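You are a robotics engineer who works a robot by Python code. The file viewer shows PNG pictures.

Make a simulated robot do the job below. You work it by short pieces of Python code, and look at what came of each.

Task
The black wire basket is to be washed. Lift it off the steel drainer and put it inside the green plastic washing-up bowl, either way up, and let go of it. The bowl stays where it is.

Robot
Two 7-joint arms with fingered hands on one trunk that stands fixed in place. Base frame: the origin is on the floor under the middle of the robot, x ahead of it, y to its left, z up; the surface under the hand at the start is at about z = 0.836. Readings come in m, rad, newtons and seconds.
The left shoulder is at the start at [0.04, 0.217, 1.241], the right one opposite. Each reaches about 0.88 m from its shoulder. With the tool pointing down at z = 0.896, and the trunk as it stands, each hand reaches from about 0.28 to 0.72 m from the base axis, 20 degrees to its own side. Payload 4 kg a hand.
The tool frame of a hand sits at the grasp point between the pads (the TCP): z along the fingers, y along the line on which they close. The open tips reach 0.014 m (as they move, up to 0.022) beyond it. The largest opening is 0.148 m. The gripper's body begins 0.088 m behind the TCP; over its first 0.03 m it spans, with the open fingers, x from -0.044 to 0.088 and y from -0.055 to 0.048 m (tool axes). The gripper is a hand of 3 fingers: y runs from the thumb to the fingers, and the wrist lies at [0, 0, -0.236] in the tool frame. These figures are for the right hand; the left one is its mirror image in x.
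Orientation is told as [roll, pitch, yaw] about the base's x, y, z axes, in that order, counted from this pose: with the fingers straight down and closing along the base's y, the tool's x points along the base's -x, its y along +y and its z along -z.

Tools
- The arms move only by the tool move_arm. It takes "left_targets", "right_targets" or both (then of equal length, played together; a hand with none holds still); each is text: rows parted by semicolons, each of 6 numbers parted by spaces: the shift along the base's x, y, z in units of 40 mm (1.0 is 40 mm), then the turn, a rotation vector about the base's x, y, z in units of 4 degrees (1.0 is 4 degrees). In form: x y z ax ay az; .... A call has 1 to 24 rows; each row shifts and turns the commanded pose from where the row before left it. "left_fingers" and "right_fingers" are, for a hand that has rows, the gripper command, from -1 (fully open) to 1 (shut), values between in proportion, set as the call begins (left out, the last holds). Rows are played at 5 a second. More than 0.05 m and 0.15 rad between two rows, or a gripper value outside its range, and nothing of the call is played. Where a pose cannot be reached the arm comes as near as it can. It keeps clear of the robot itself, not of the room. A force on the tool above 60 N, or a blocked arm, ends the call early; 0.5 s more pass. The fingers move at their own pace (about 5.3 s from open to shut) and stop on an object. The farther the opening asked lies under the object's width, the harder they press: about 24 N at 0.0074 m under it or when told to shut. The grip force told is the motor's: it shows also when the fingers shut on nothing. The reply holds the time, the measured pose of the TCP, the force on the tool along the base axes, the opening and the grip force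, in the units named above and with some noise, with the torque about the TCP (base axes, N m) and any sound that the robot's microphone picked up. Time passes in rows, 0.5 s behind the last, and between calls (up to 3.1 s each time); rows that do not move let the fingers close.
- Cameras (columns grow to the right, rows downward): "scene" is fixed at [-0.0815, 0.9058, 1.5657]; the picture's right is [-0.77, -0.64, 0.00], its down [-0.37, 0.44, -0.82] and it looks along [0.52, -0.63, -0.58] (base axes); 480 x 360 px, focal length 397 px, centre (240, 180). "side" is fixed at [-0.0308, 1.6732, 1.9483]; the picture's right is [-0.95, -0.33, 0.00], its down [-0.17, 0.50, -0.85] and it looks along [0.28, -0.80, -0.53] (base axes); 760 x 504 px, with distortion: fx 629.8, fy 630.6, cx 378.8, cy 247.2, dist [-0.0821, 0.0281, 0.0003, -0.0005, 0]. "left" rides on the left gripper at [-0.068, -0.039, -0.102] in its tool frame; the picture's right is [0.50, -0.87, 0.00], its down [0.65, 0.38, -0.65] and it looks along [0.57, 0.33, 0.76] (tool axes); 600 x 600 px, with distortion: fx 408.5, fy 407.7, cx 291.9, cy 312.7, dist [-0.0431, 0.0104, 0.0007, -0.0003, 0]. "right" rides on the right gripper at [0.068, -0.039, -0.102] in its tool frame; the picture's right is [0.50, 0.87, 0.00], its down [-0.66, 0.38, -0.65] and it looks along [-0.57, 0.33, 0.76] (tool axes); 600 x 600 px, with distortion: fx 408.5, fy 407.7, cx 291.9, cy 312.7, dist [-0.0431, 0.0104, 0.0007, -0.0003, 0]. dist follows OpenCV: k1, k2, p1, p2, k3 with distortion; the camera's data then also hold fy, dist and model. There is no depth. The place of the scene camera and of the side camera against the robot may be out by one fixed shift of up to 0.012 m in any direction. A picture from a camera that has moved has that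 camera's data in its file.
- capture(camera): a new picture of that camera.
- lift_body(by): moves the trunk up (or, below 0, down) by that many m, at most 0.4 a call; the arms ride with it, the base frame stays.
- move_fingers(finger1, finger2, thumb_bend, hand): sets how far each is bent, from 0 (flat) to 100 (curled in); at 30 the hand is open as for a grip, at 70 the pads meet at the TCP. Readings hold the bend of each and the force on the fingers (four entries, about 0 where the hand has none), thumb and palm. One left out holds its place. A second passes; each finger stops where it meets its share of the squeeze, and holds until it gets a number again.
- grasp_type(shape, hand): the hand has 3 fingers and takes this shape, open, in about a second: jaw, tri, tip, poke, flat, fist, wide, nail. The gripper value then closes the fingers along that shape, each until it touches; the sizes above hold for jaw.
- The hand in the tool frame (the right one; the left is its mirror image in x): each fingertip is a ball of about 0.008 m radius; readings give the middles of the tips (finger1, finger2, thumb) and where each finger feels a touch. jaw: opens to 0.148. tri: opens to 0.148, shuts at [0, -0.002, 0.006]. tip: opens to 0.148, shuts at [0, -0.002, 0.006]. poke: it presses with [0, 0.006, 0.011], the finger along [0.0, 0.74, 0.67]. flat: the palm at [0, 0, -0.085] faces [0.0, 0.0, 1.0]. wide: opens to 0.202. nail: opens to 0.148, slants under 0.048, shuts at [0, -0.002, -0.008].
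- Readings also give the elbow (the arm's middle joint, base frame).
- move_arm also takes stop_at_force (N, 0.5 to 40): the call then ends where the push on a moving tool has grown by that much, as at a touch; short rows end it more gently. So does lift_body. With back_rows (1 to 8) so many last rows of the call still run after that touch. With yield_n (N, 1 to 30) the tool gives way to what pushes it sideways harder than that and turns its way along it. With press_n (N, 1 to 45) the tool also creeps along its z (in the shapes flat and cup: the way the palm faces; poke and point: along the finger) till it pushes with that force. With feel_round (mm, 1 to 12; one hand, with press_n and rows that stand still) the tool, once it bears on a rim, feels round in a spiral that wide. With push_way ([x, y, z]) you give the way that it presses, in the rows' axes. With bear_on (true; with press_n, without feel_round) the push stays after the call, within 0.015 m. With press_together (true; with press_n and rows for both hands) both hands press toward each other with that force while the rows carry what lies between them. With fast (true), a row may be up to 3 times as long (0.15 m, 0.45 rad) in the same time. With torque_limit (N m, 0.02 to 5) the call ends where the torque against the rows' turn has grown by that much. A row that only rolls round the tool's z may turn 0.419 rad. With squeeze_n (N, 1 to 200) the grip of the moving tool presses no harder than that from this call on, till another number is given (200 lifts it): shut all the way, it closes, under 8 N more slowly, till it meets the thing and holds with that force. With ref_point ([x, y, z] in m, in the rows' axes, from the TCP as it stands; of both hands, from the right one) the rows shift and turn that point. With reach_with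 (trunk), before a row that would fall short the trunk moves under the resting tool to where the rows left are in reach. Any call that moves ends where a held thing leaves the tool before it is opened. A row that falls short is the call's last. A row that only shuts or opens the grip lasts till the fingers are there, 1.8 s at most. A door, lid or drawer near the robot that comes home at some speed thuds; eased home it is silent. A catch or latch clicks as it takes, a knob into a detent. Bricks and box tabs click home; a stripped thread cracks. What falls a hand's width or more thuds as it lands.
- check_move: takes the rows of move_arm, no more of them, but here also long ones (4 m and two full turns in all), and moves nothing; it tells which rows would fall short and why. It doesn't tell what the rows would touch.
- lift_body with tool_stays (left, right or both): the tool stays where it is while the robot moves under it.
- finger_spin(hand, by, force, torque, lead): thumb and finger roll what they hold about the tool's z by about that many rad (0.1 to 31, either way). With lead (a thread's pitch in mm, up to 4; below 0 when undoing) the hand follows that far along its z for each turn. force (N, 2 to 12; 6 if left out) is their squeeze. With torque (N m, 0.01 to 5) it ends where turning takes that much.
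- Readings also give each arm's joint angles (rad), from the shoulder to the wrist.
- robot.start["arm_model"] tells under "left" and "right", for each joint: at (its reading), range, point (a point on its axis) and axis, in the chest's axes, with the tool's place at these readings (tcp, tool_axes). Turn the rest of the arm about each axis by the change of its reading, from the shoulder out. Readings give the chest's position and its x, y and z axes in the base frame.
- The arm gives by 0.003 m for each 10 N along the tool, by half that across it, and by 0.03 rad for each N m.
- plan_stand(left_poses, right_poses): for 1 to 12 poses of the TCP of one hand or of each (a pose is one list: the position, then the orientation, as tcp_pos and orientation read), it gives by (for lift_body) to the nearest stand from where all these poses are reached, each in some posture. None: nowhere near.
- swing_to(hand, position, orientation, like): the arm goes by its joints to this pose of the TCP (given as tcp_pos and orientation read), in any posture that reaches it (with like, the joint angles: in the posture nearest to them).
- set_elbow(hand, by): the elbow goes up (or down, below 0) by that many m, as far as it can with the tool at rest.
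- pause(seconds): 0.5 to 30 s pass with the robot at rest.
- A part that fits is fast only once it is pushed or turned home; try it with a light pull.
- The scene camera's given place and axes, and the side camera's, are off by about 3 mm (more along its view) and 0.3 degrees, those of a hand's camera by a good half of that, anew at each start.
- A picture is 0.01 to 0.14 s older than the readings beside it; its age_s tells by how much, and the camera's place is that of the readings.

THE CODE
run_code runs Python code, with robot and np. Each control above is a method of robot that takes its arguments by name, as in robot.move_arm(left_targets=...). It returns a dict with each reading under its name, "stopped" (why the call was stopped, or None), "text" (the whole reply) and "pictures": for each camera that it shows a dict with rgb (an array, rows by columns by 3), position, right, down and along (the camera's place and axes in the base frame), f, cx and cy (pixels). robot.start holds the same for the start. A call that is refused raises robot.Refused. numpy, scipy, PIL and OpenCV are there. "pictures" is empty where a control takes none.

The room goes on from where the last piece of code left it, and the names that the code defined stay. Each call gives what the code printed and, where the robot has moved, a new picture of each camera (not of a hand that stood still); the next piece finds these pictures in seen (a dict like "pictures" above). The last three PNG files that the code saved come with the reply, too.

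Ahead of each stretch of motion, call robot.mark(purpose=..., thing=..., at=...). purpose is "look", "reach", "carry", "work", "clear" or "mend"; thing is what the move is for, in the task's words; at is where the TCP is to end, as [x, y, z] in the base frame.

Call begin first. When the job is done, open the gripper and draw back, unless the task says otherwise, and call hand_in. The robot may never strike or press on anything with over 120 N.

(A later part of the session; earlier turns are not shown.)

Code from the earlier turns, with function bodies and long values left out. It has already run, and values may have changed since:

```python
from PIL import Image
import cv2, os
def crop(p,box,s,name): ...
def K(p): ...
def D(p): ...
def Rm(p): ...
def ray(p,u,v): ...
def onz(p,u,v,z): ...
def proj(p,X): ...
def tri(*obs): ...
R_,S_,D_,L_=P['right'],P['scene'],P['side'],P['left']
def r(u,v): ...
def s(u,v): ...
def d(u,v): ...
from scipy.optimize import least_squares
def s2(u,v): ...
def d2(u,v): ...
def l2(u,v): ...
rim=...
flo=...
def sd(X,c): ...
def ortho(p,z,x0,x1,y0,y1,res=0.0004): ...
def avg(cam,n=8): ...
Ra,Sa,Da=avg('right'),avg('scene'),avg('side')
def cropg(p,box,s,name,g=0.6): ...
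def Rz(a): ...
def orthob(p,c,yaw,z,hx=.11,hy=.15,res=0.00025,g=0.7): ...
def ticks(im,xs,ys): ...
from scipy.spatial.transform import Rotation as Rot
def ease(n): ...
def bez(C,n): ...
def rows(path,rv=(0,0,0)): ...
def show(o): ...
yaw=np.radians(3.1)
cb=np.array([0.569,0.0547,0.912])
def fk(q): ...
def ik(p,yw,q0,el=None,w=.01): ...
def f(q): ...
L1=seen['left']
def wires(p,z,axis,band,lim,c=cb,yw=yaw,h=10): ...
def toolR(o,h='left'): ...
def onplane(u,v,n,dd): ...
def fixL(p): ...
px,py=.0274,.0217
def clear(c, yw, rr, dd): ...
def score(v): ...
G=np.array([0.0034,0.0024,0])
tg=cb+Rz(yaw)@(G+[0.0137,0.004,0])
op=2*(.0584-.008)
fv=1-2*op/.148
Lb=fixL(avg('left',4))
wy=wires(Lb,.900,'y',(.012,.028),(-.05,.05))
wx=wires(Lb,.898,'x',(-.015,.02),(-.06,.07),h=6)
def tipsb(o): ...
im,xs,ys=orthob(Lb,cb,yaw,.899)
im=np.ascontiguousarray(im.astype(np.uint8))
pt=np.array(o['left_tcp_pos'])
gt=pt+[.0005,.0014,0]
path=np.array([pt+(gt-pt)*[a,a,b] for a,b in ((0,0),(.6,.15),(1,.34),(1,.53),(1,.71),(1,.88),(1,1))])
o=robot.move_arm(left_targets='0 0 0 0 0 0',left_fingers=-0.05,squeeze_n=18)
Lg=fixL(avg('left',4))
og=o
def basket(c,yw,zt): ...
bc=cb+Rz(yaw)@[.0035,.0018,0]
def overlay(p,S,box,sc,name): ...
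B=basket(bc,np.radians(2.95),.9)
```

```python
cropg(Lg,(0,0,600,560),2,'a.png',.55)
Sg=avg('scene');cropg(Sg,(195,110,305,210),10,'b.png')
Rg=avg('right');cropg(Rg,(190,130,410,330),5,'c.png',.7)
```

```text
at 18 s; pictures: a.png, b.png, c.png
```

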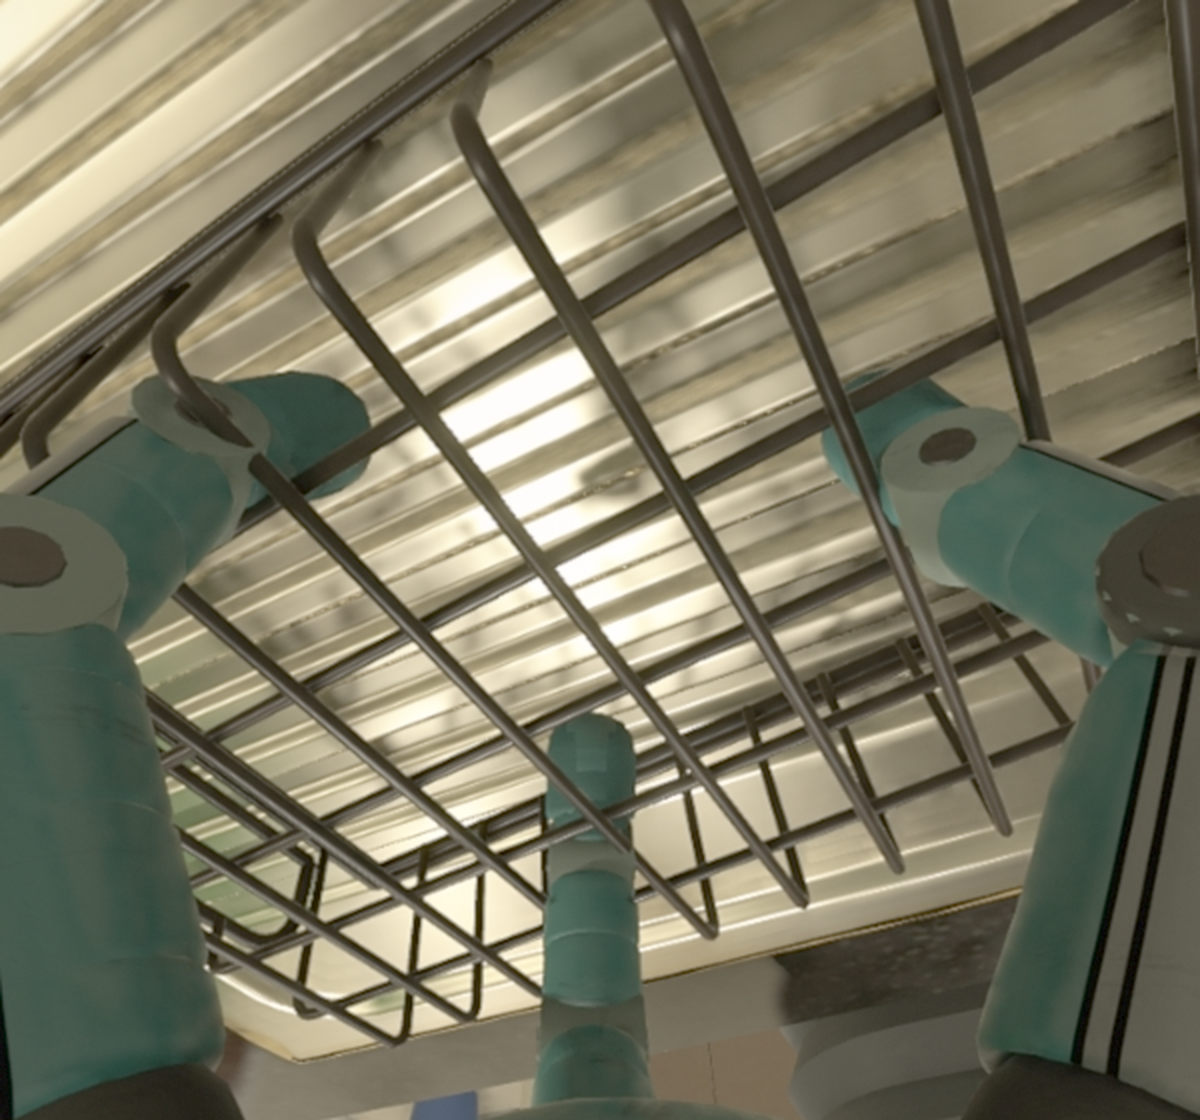

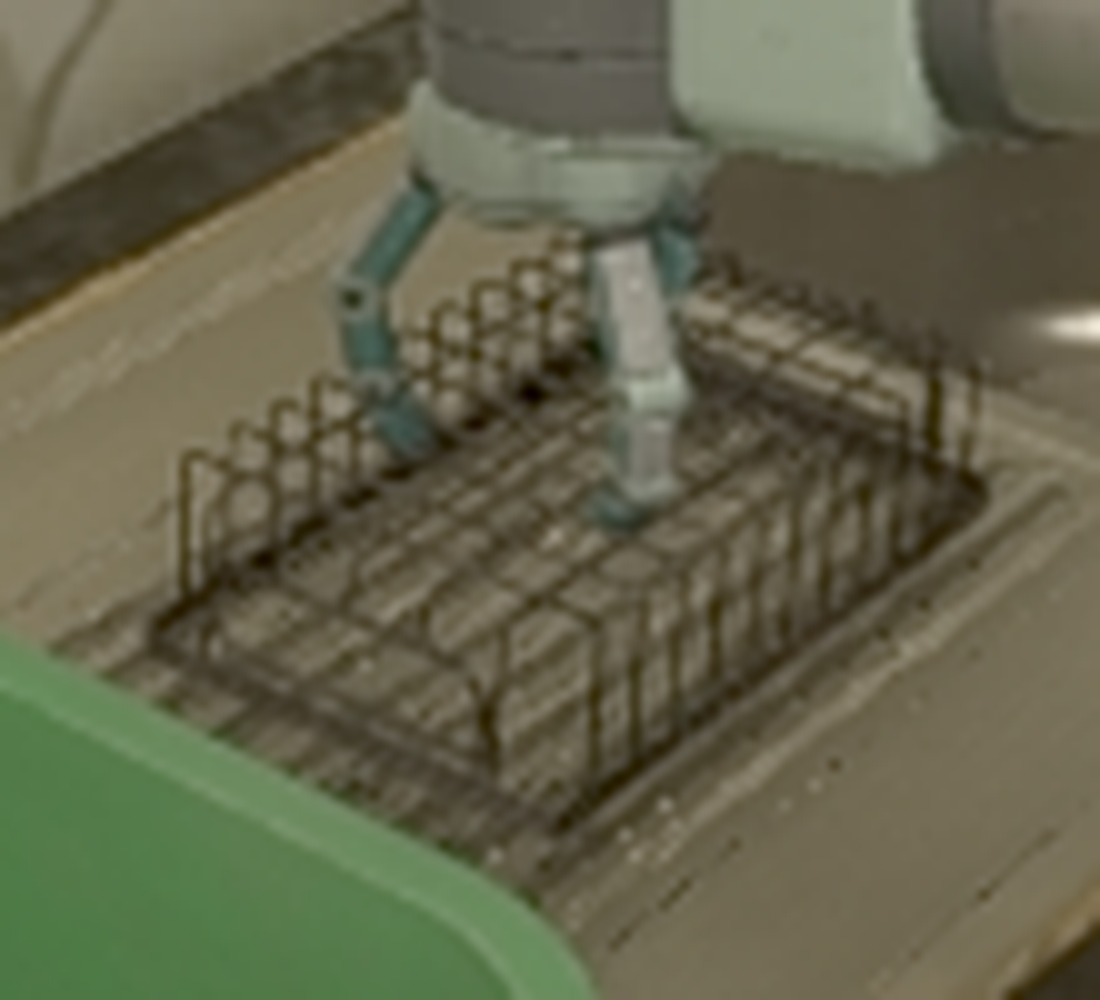

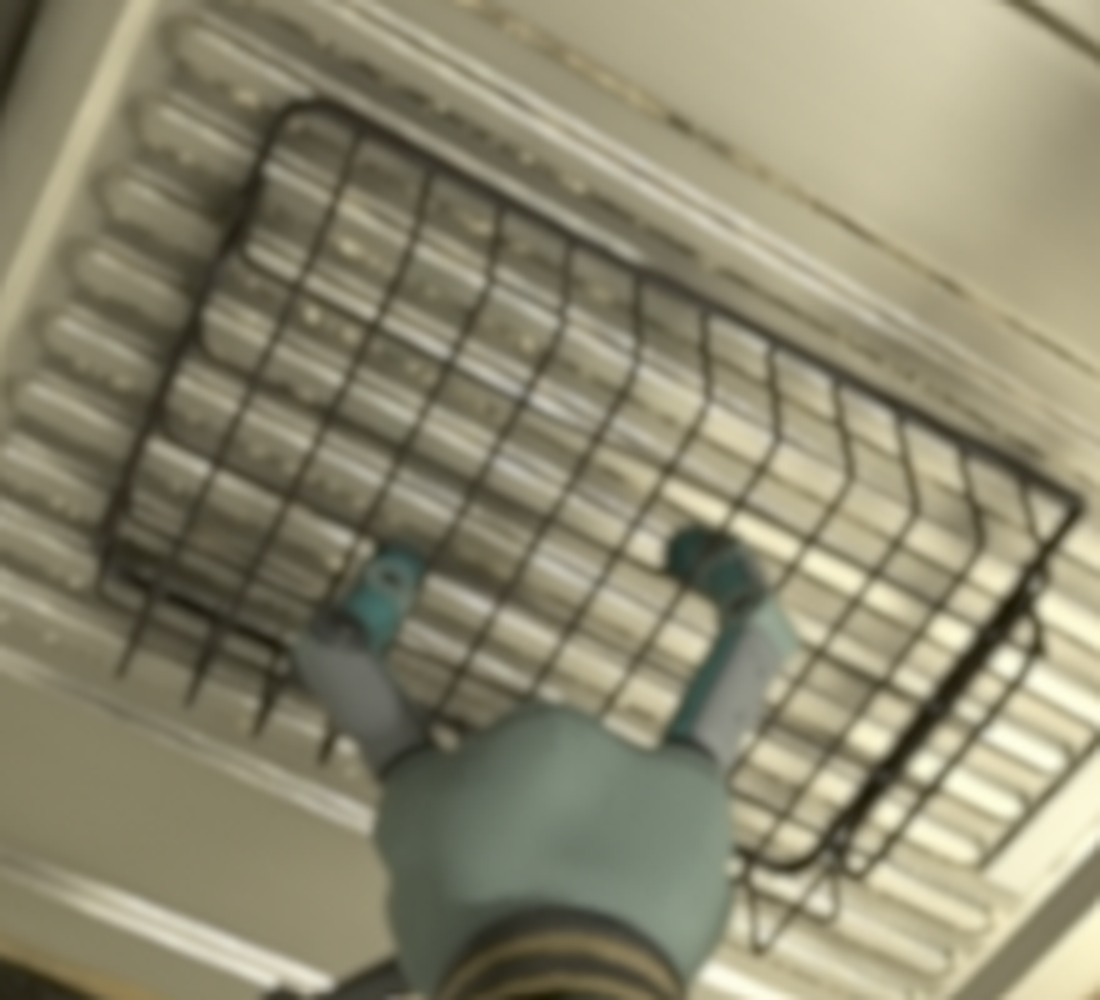

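```python
pts={(2,1):(290,495),(2,0):(421,409),(2,-1):(571,313),(2,-2):(755,206),(2,-3):(953,90),(1,2):(302,694),(1,1):(416,632),(1,0):(542,565),(1,-1):(680,495),(1,-2):(838,411),(1,-3):(1012,322),(0,2):(402,785),(0,1):(520,736),(0,0):(635,686),(0,-1):(757,628),(0,-2):(900,560),(-1,2):(493,862),(-1,1):(602,821),(-1,0):(704,775),(-1,-1):(816,728),(-1,-2):(943,675),(-2,1):(668,885),(-2,0):(761,849),(-2,-1):(868,808),(-2,-2):(980,766)}
def fitb(p,pts,x0):
    def f(x):
        R=Rot.from_euler('xyz',x[3:]).as_matrix();e=[]
        for (j,k),(u,v) in pts.items():
            a,b=ray(p,(u+.5)/2-.5,(v+.5)/2-.5);a=R.T@(a-x[:3]);b=R.T@b
            e+=[(a+b*(0-a[2])/b[2])[1]-k*py,(a+b*(-.002-a[2])/b[2])[0]-j*px]
        return e
    m=least_squares(f,x0);return m.x,np.std(m.fun)
bx,e=fitb(Lg,pts,np.r_[bc[:2],.91,0,0,yaw]);print(bx[:3].round(4),np.degrees(bx[3:]).round(2),e,'rel',(bx[:3]-og['left_tcp_pos']).round(4))
# fixed cameras: shift so that the start pose of the basket fits
def shifted(p,du,dv,X):
    p=dict(p);dep=(X-p['position'])@p['along'];p['position']=p['position']-dep/p['f']*(du*p['right']+dv*p['down']);return p
Sc=shifted(S_,1.8,-4.6,np.r_[bc[:2],.9]);Dc=shifted(D_,1.8,-2.5,np.r_[bc[:2],.9])
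print(Sc['position']-S_['position'],Dc['position']-D_['position'])
Rc=shifted(R_,-1.0,2.0,np.r_[bc[:2],.9]);Lc=fixL(L_);L1c=fixL(L1)
mp={id(S_):Sc,id(D_):Dc,id(R_):Rc,id(L_):Lc}
rim2=[(mp[id(p)],u,v) for p,u,v in rim]+[(L1c,*q) for q in [(30,43),(70,80),(130,160),(190,238),(228,290),(215,335),(150,365),(90,390)]]
flo2=[(mp[id(p)],u,v) for p,u,v in flo]+[(L1c,*q) for q in [(70,302),(130,283),(190,253)]]
BW={}
for name,obs,z0 in (('rim',rim2,1.0),('floor',flo2,.85)):
    f=lambda c: sd(np.array([onz(*o_,c[6]) for o_ in obs]),c)
    m=least_squares(f,[.45,.5,.15,.18,.06,0,z0]); BW[name]=m.x; print(name,m.x.round(4),np.abs(m.fun).max().round(4),m.fun.std().round(4))
```

```text
[0.5714 0.0616 0.9069] [ 3.74 -0.54  3.07] 0.00045555324495724 rel [-0.0141  0.0004  0.0105]
[-0.00100499  0.01012546 -0.0118896 ] [ 0.00406811  0.00590404 -0.0067843 ]
rim [0.4572 0.5303 0.1421 0.1601 0.0696 0.0102 0.9884] 0.0045 0.002
floor [0.4577 0.5324 0.1158 0.1375 0.0663 0.0058 0.8491] 0.0021 0.001
at 18 s; pictures: none, as the robot has not moved
```

```python
pt=np.array(o['left_tcp_pos']);ab=np.array([.4713,.528,1.07])
path=bez([pt,pt+[0,0,.13],pt+[0,.0,.27],[.53,.25,1.10],[.4713,.46,1.11],ab],24);print(path.round(3).tolist())
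rw=rows(path,(0,0,np.radians(-2.6)))
ck=robot.check_move(left_targets=rw)['text'];print(ck)
assert 'every row' in ck and path[(path[:,1]>.19)][:,2].min()>=1.065
robot.mark(purpose='carry',thing='black wire basket',at=ab.tolist())
o=robot.move_arm(left_targets=rw,left_fingers=0.0); show(o); print(o.get('left_touch')); print([l for l in o['text'].split('\n') if 'sound' in l or 'heard' in l])
Lh=fixL(avg('left',4));cropg(Lh,(0,0,600,560),2,'a.png',.55)
```

```text
[[0.586, 0.061, 0.896], [0.585, 0.061, 0.9], [0.585, 0.061, 0.909], [0.585, 0.061, 0.923], [0.585, 0.062, 0.943], [0.585, 0.063, 0.967], [0.584, 0.068, 0.994], [0.581, 0.076, 1.024], [0.576, 0.093, 1.053], [0.569, 0.119, 1.077], [0.56, 0.151, 1.093], [0.549, 0.188, 1.102], [0.539, 0.225, 1.106], [0.529, 0.263, 1.108], [0.519, 0.3, 1.107], [0.509, 0.337, 1.105], [0.501, 0.372, 1.102], [0.493, 0.404, 1.099], [0.486, 0.434, 1.095], [0.48, 0.461, 1.09], [0.476, 0.484, 1.085], [0.473, 0.503, 1.08], [0.472, 0.517, 1.075], [0.471, 0.525, 1.072], [0.471, 0.528, 1.07]]
every row is in reach
left fingertips at the last pose, as now bent (base frame): [[0.514, 0.552, 1.064], [0.433, 0.552, 1.064], [0.473, 0.481, 1.064]]
stopped None
time 24.2
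left_tcp_pos [0.4728, 0.5294, 1.0704]
left_orientation [-0.004, 0.001, 0.005]
left_wrist_force [0.7, -0.7, -4.2]
left_ft_torque [-0.02, -0.05, 0.01]
left_opening 0.0761
left_finger_force 6.2
left_bend [51.0, 51.0, 48.0]
left_finger forces [6.4, 6.6, 0.0, 0.1, 8.8, 0.0]
left_fingertips [[-0.0384, 0.0208, 0.0061], [0.0385, 0.0217, 0.0062], [0.0007, -0.0477, 0.006]]
left_elbow [0.1905, 0.5459, 1.2966]
right_tcp_pos [0.3791, -0.0716, 1.2953]
[[-0.0484, 0.0221, -0.0152], [0.0497, 0.0209, -0.015], [0.0004, -0.046, -0.0095]]
[]
at 24 s; pictures: scene, left, side, a.png
```

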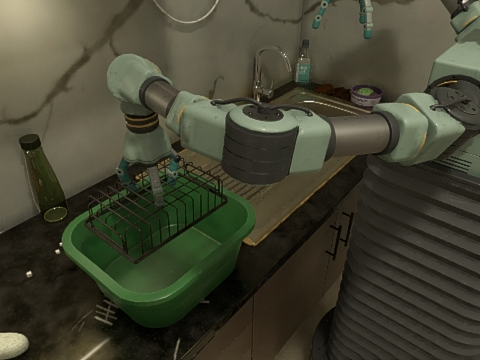

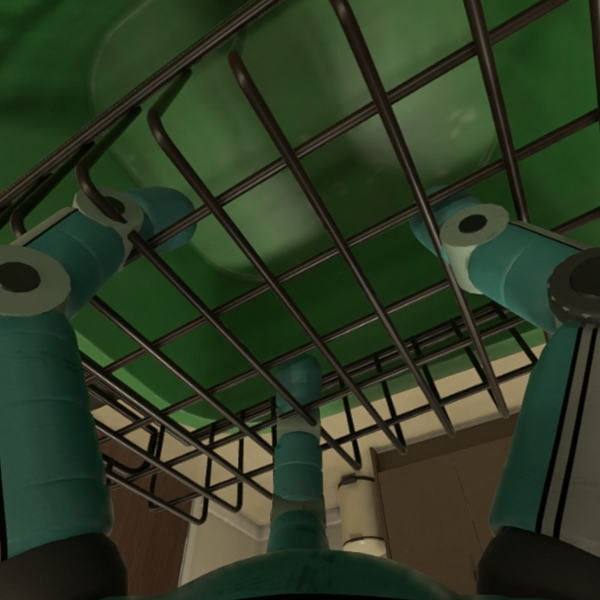

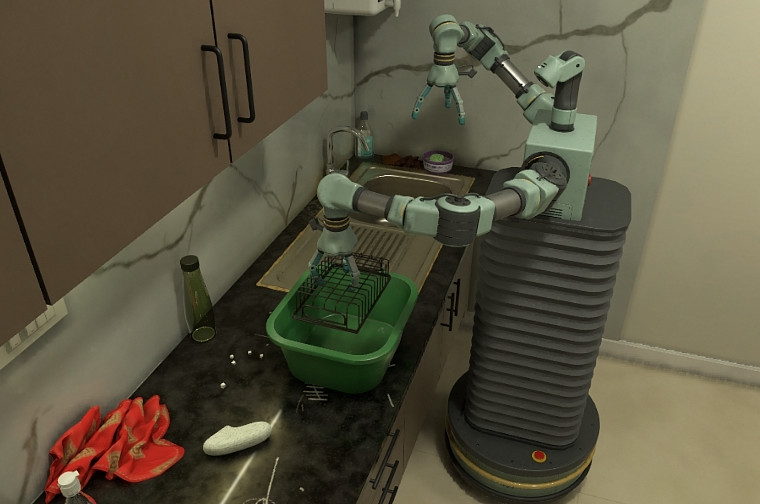

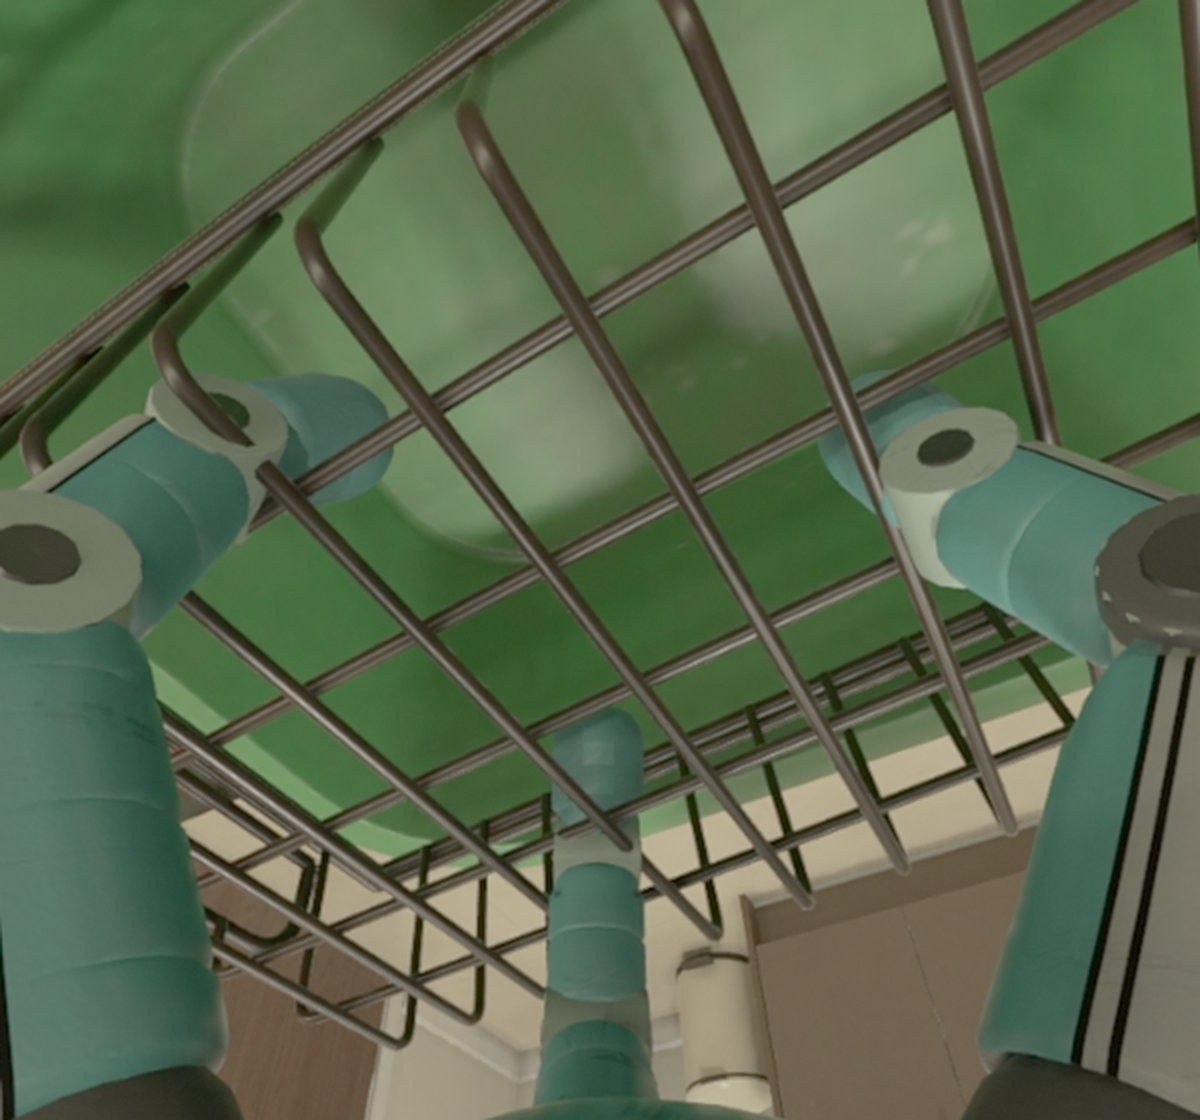

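```python
def h2(u,v): return (Lh,(u+.5)/2-.5,(v+.5)/2-.5)
flo3=flo2+[h2(*q) for q in [(185,160),(230,55),(215,295),(290,385),(400,510),(490,555),(975,310)]]
rim3=rim2+[h2(*q) for q in [(170,672),(280,755),(400,833)]]
for name,obs in (('rim',rim3),('floor',flo3)):
    f=lambda c: sd(np.array([onz(*o_,c[6]) for o_ in obs]),c)
    m=least_squares(f,BW[name]); BW[name]=m.x; print(name,m.x.round(4),m.fun[-7:].round(4),m.fun.std().round(4))
print('spot',tri(h2(937,233),l2(678,117)),tri(h2(260,318),l2(33,224)))
pts={(2,1):(294,497),(2,0):(425,410),(2,-1):(578,314),(2,-2):(764,206),(2,-3):(966,89),(1,2):(304,695),(1,1):(420,634),(1,0):(545,566),(1,-1):(686,495),(1,-2):(845,411),(1,-3):(1020,322),(0,2):(404,787),(0,1):(522,738),(0,0):(639,687),(0,-1):(762,629),(-1,2):(495,864),(-1,1):(603,822),(-1,0):(708,777),(-1,-1):(822,729),(-1,-2):(949,676),(-2,1):(671,887),(-2,0):(766,850),(-2,-1):(873,809),(-2,-2):(986,767)}
bx,e=fitb(Lh,pts,np.r_[.458,.53,1.08,0,0,0]);print(bx[:3].round(4),np.degrees(bx[3:]).round(2),e,'rel',(bx[:3]-o['left_tcp_pos']).round(4))
```

```text
rim [0.457  0.5306 0.142  0.1604 0.0698 0.0098 0.9888] [0.0004 0.0003 0.0005 0.0023 0.0017 0.0002 0.0019] 0.002
floor [0.4582 0.5324 0.1162 0.138  0.068  0.0037 0.8485] [ 0.0002  0.0011  0.001   0.0002 -0.0008 -0.0023 -0.002 ] 0.0011
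spot (array([0.3987, 0.4165, 0.8389]), [[0.4, -0.8], [-0.1, 0.5]]) (array([0.5038, 0.6654, 0.838 ]), [[0.8, -1.3], [-0.6, 0.9]])
[0.458  0.53   1.0818] [ 3.76 -0.8   0.27] 0.000434621970318629 rel [-0.0148  0.0006  0.0114]
at 24 s; pictures: none, as the robot has not moved
```

```python
pt=np.array(o['left_tcp_pos']);lw=np.array([.4726,.5313,.912])
robot.mark(purpose='carry',thing='black wire basket',at=[.4726,.5313,.885])
o=robot.move_arm(left_targets=rows(bez([pt,lw],11),np.radians([-3.76,.8,0]))); show(o)
if o['stopped'] is None and o['left_wrist_force'][2]<-2:
    pt=np.array(o['left_tcp_pos']);lw=np.array([.4726,.5313,.881])
    o=robot.move_arm(left_targets=rows(np.linspace(pt,lw,10)),stop_at_force=4); show(o); print(o.get('left_touch'))
print(o['text'][-300:])
```

```text
stopped None
time 26.9
left_tcp_pos [0.4729, 0.53, 0.9116]
left_orientation [-0.063, 0.016, -0.001]
left_wrist_force [0.8, 2.2, -2.0]
left_ft_torque [-0.04, 0.05, -0.07]
left_opening 0.0758
left_finger_force 5.6
left_bend [50.0, 51.0, 48.0]
left_finger forces [6.3, 6.5, 0.0, 0.1, 7.2, 0.0]
left_fingertips [[-0.0387, 0.0208, 0.0054], [0.0378, 0.021, 0.0058], [0.0002, -0.0462, 0.0055]]
left_elbow [0.2041, 0.5463, 1.2317]
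right_tcp_pos [0.379, -0.0718, 1.2953]
428, 1.742, -1.766, 2.299, 2.19]
right_elbow: [0.3192, -0.3327, 1.4468]
left joints allow a turn about the tool's z of: [1.047, -4.887]
trunk travel left (down, up): [-0.411, 0.095]
chest position: [0.0049, 0.0013, 1.2402]
chest axes: [[1.0, 0.0, -0.0043], [0.0, 1.0, -0.0021], [0.0043, 0.0021, 1.0]]
at 27 s; pictures: scene, left, side
```

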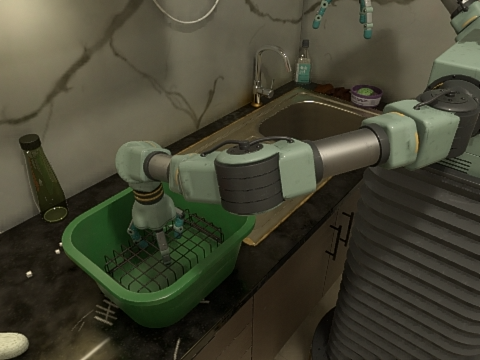

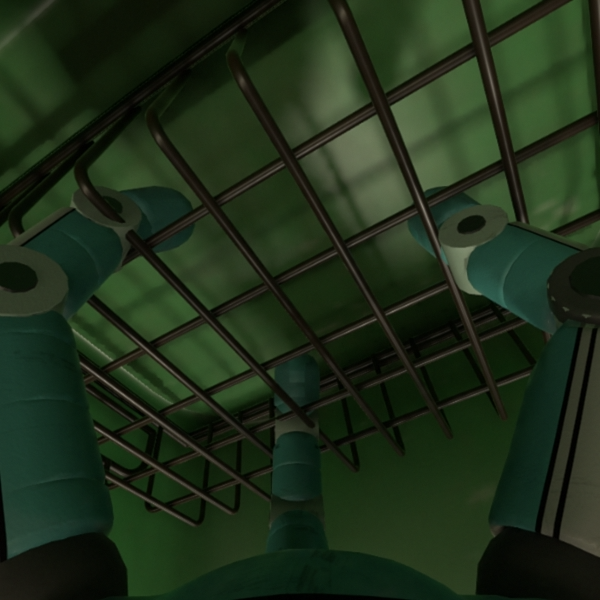

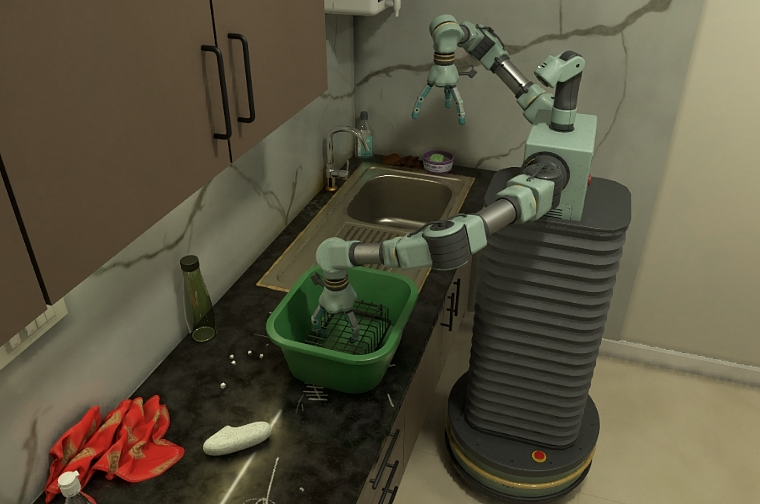

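```python
def ft(n=12):
    cs=[robot.capture(camera='scene') for _ in range(n)]
    if 'left_wrist_force' not in cs[0]: print(cs[0].keys());return
    print('F',np.mean([c['left_wrist_force'] for c in cs],0).round(2),np.std([c['left_wrist_force'] for c in cs],0).round(2),'T',np.mean([c['left_ft_torque'] for c in cs],0).round(3),cs[-1]['left_tcp_pos'],cs[-1]['time'])
ft()
Sn,Dn=avg('scene'),avg('side');Ln=fixL(avg('left',4))
cropg(Sn,(55,160,265,335),5,'a.png',.55);cropg(Dn,(260,255,425,400),7,'b.png',.55);cropg(Ln,(0,0,600,560),2,'c.png',.5)
def shift(a,b,box):
    A,B_=[np.asarray(p['rgb'],np.float32)[box[1]:box[3],box[0]:box[2],1] for p in (a,b)]
    return cv2.findTransformECC(A,B_,np.eye(2,3,dtype=np.float32),cv2.MOTION_TRANSLATION)[1][:,2].round(2)
print(shift(Sa,Sn,(55,225,85,275)),shift(Sa,Sn,(120,285,190,335)),shift(Sa,Sn,(232,205,262,250)))
```

```text
dict_keys(['stopped', 'text', 'taken', 'pictures'])
[-0.05  0.03] [-0.16  0.92] [-1.63  2.66]
at 27 s; pictures: a.png, b.png, c.png
```

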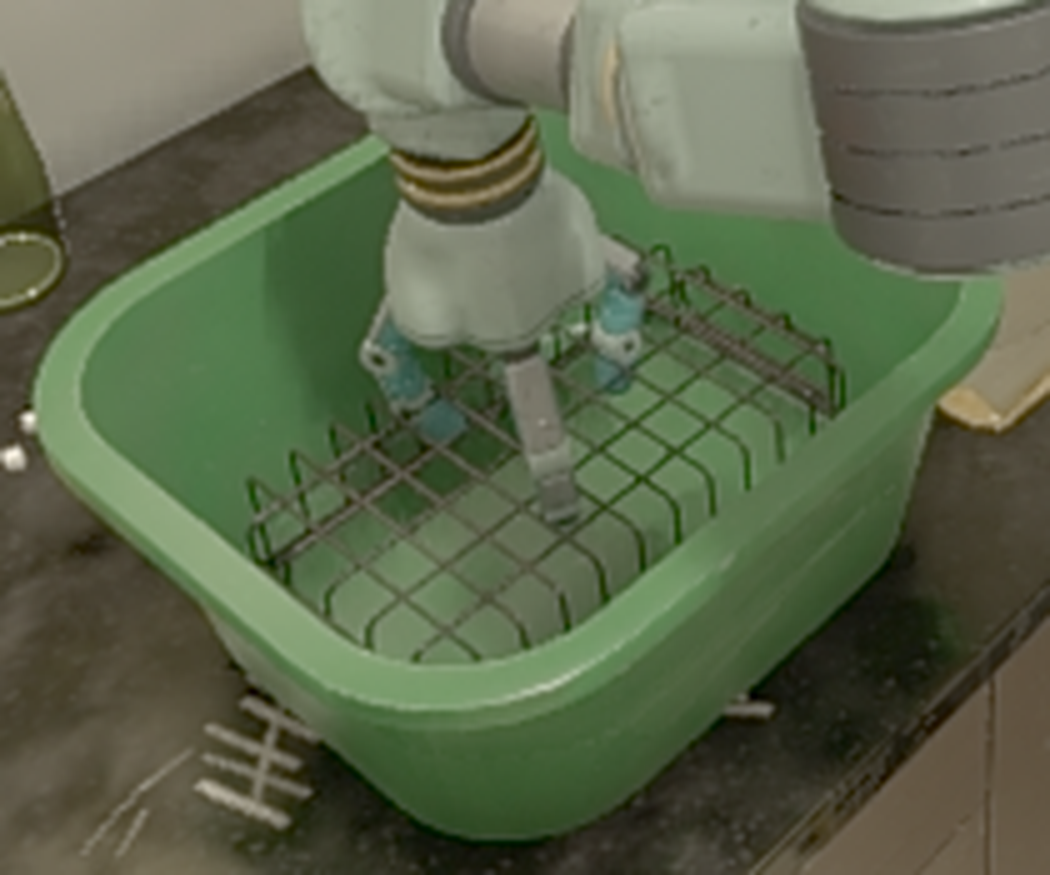

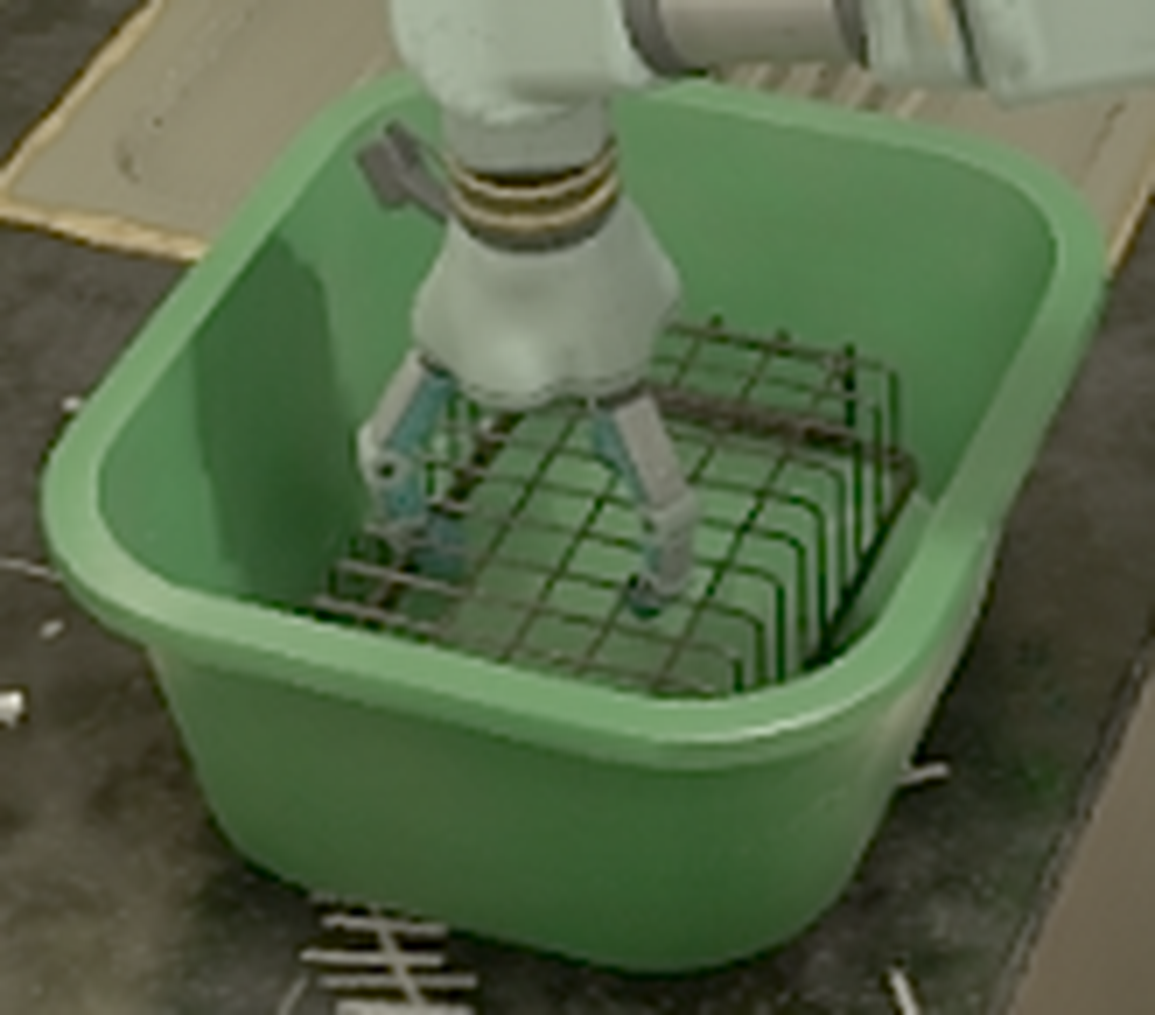

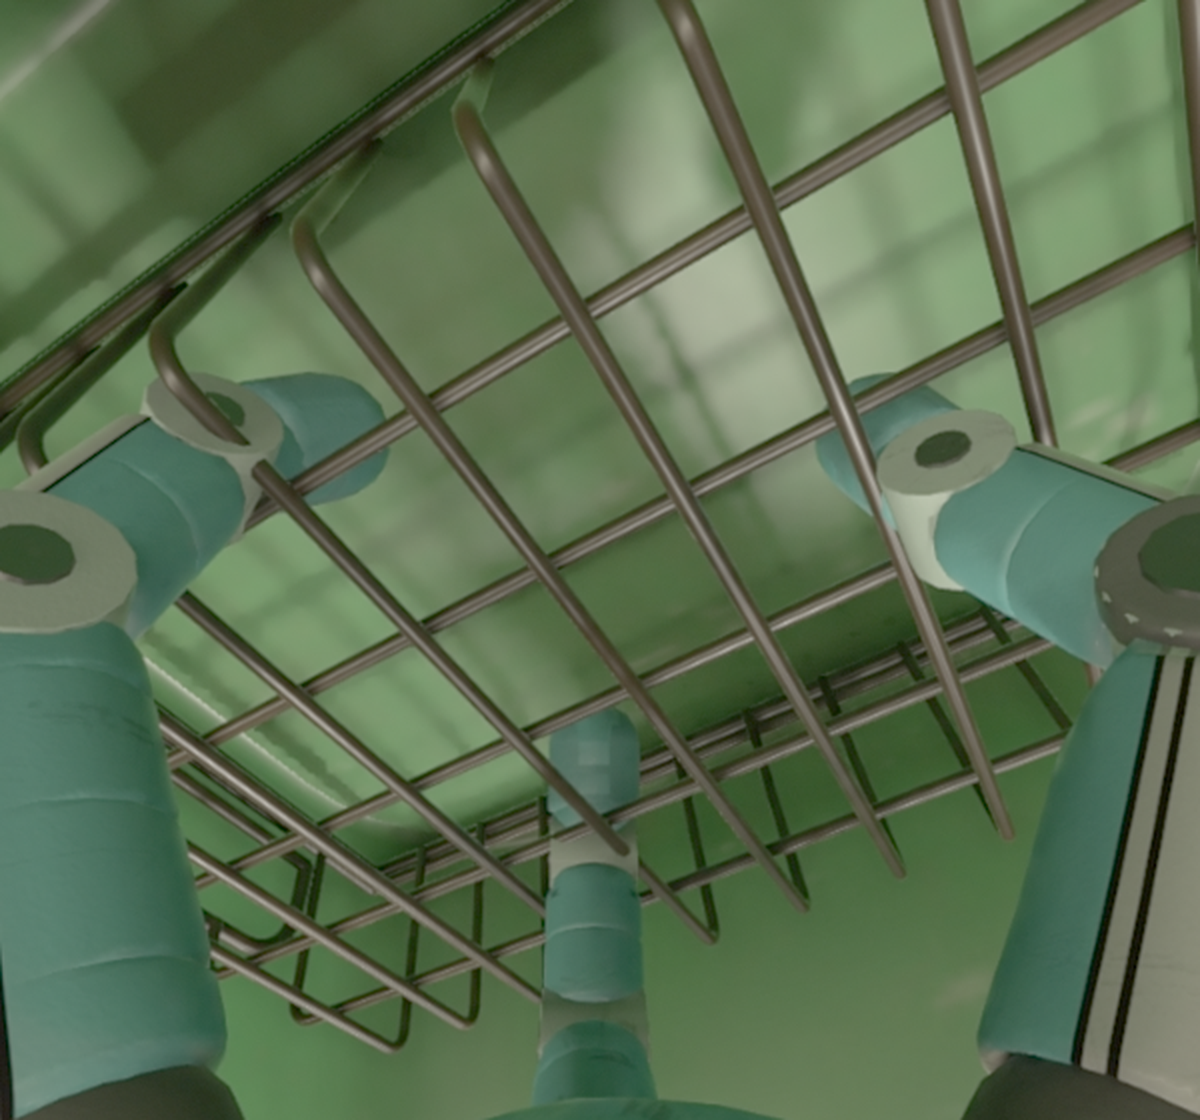

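```python
pt=np.array(o['left_tcp_pos']);lw=np.r_[pt[:2]+[.0012,.0028],.883]
path=np.array([pt+(lw-pt)*[a,a,b] for a,b in zip([0,.6,1,1,1,1,1,1,1,1,1,1,1],np.linspace(0,1,13))])
robot.mark(purpose='carry',thing='black wire basket',at=lw.tolist())
o=robot.move_arm(left_targets=rows(path),stop_at_force=5); show(o); print(o.get('left_touch'))
```

```text
stopped stopped in row 3 (left hand): the force on the tool changed by as much as was asked; the commanded pose now lies on the row's line, as far along as the tool got
time 28.1
left_tcp_pos [0.4736, 0.531, 0.9107]
left_orientation [-0.061, 0.017, 0.0]
left_wrist_force [0.0, -2.6, -1.6]
left_ft_torque [0.06, -0.05, -0.04]
left_opening 0.0755
left_finger_force 6.5
left_bend [51.0, 51.0, 48.0]
left_finger forces [5.0, 6.2, 0.1, 0.1, 9.6, 0.0]
left_fingertips [[-0.0389, 0.0195, 0.0062], [0.0374, 0.0206, 0.0054], [-0.0005, -0.0477, 0.0044]]
left_elbow [0.206, 0.5428, 1.2297]
right_tcp_pos [0.3793, -0.0716, 1.2951]
[[-0.0482, 0.022, -0.0152], [0.0485, 0.0218, -0.0151], [-0.0008, -0.0469, -0.0105]]
at 28 s; pictures: scene, side
```

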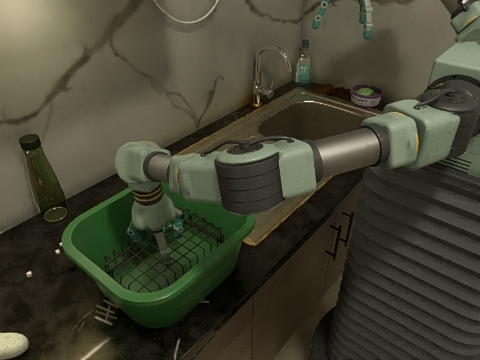

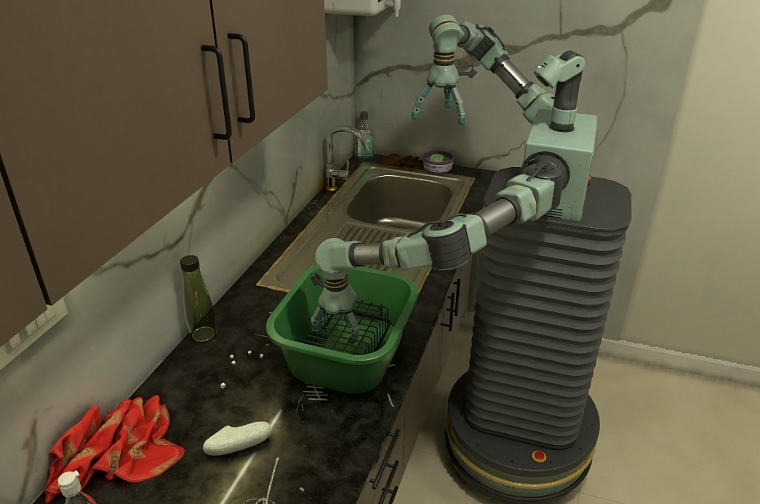

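```python
n=12;th=np.radians(8.6)*ease(n);t=np.linspace(0,1,n+1)
un=np.clip(t*5,0,1)
dz=-.266*(1-np.cos(th))/.32+.004*un*np.clip((1-t)*4,0,1)
dy=-.0008*un+.16*.133*np.sin(th)
path=np.c_[-.0004*un,dy,dz]
robot.mark(purpose='carry',thing='black wire basket',at=[.473,.527,.901])
o=robot.move_arm(left_targets=rows(path,np.radians([8.6,0,0])),ref_point=[-.0146,.0014,-.044],stop_at_force=6); show(o); print(o.get('left_touch'))
Sn,Dn=avg('scene'),avg('side');Ln=fixL(avg('left',4))
cropg(Sn,(55,160,265,335),5,'a.png',.55);cropg(Dn,(260,255,425,400),7,'b.png',.55);cropg(Ln,(0,0,600,560),2,'c.png',.5)
```

```text
stopped stopped in row 12 (left hand): the force on the tool changed by as much as was asked; the commanded pose now lies on the row's line, as far along as the tool got
time 31.1
left_tcp_pos [0.4724, 0.5293, 0.9066]
left_orientation [0.072, 0.013, 0.005]
left_wrist_force [0.9, 0.1, -0.9]
left_ft_torque [-0.13, -0.01, 0.04]
left_opening 0.0755
left_finger_force 4.5
left_bend [50.0, 51.0, 48.0]
left_finger forces [4.9, 5.0, 0.0, 0.0, 5.8, 0.0]
left_fingertips [[-0.0387, 0.0212, 0.006], [0.0385, 0.022, 0.0052], [0.0, -0.0474, 0.0039]]
left_elbow [0.2105, 0.5424, 1.2328]
right_tcp_pos [0.3792, -0.0715, 1.2951]
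[[-0.0489, 0.0234, -0.015], [0.0502, 0.0216, -0.0157], [0.0, -0.046, -0.0129]]
at 31 s; pictures: scene, left, side, a.png, b.png, c.png
```

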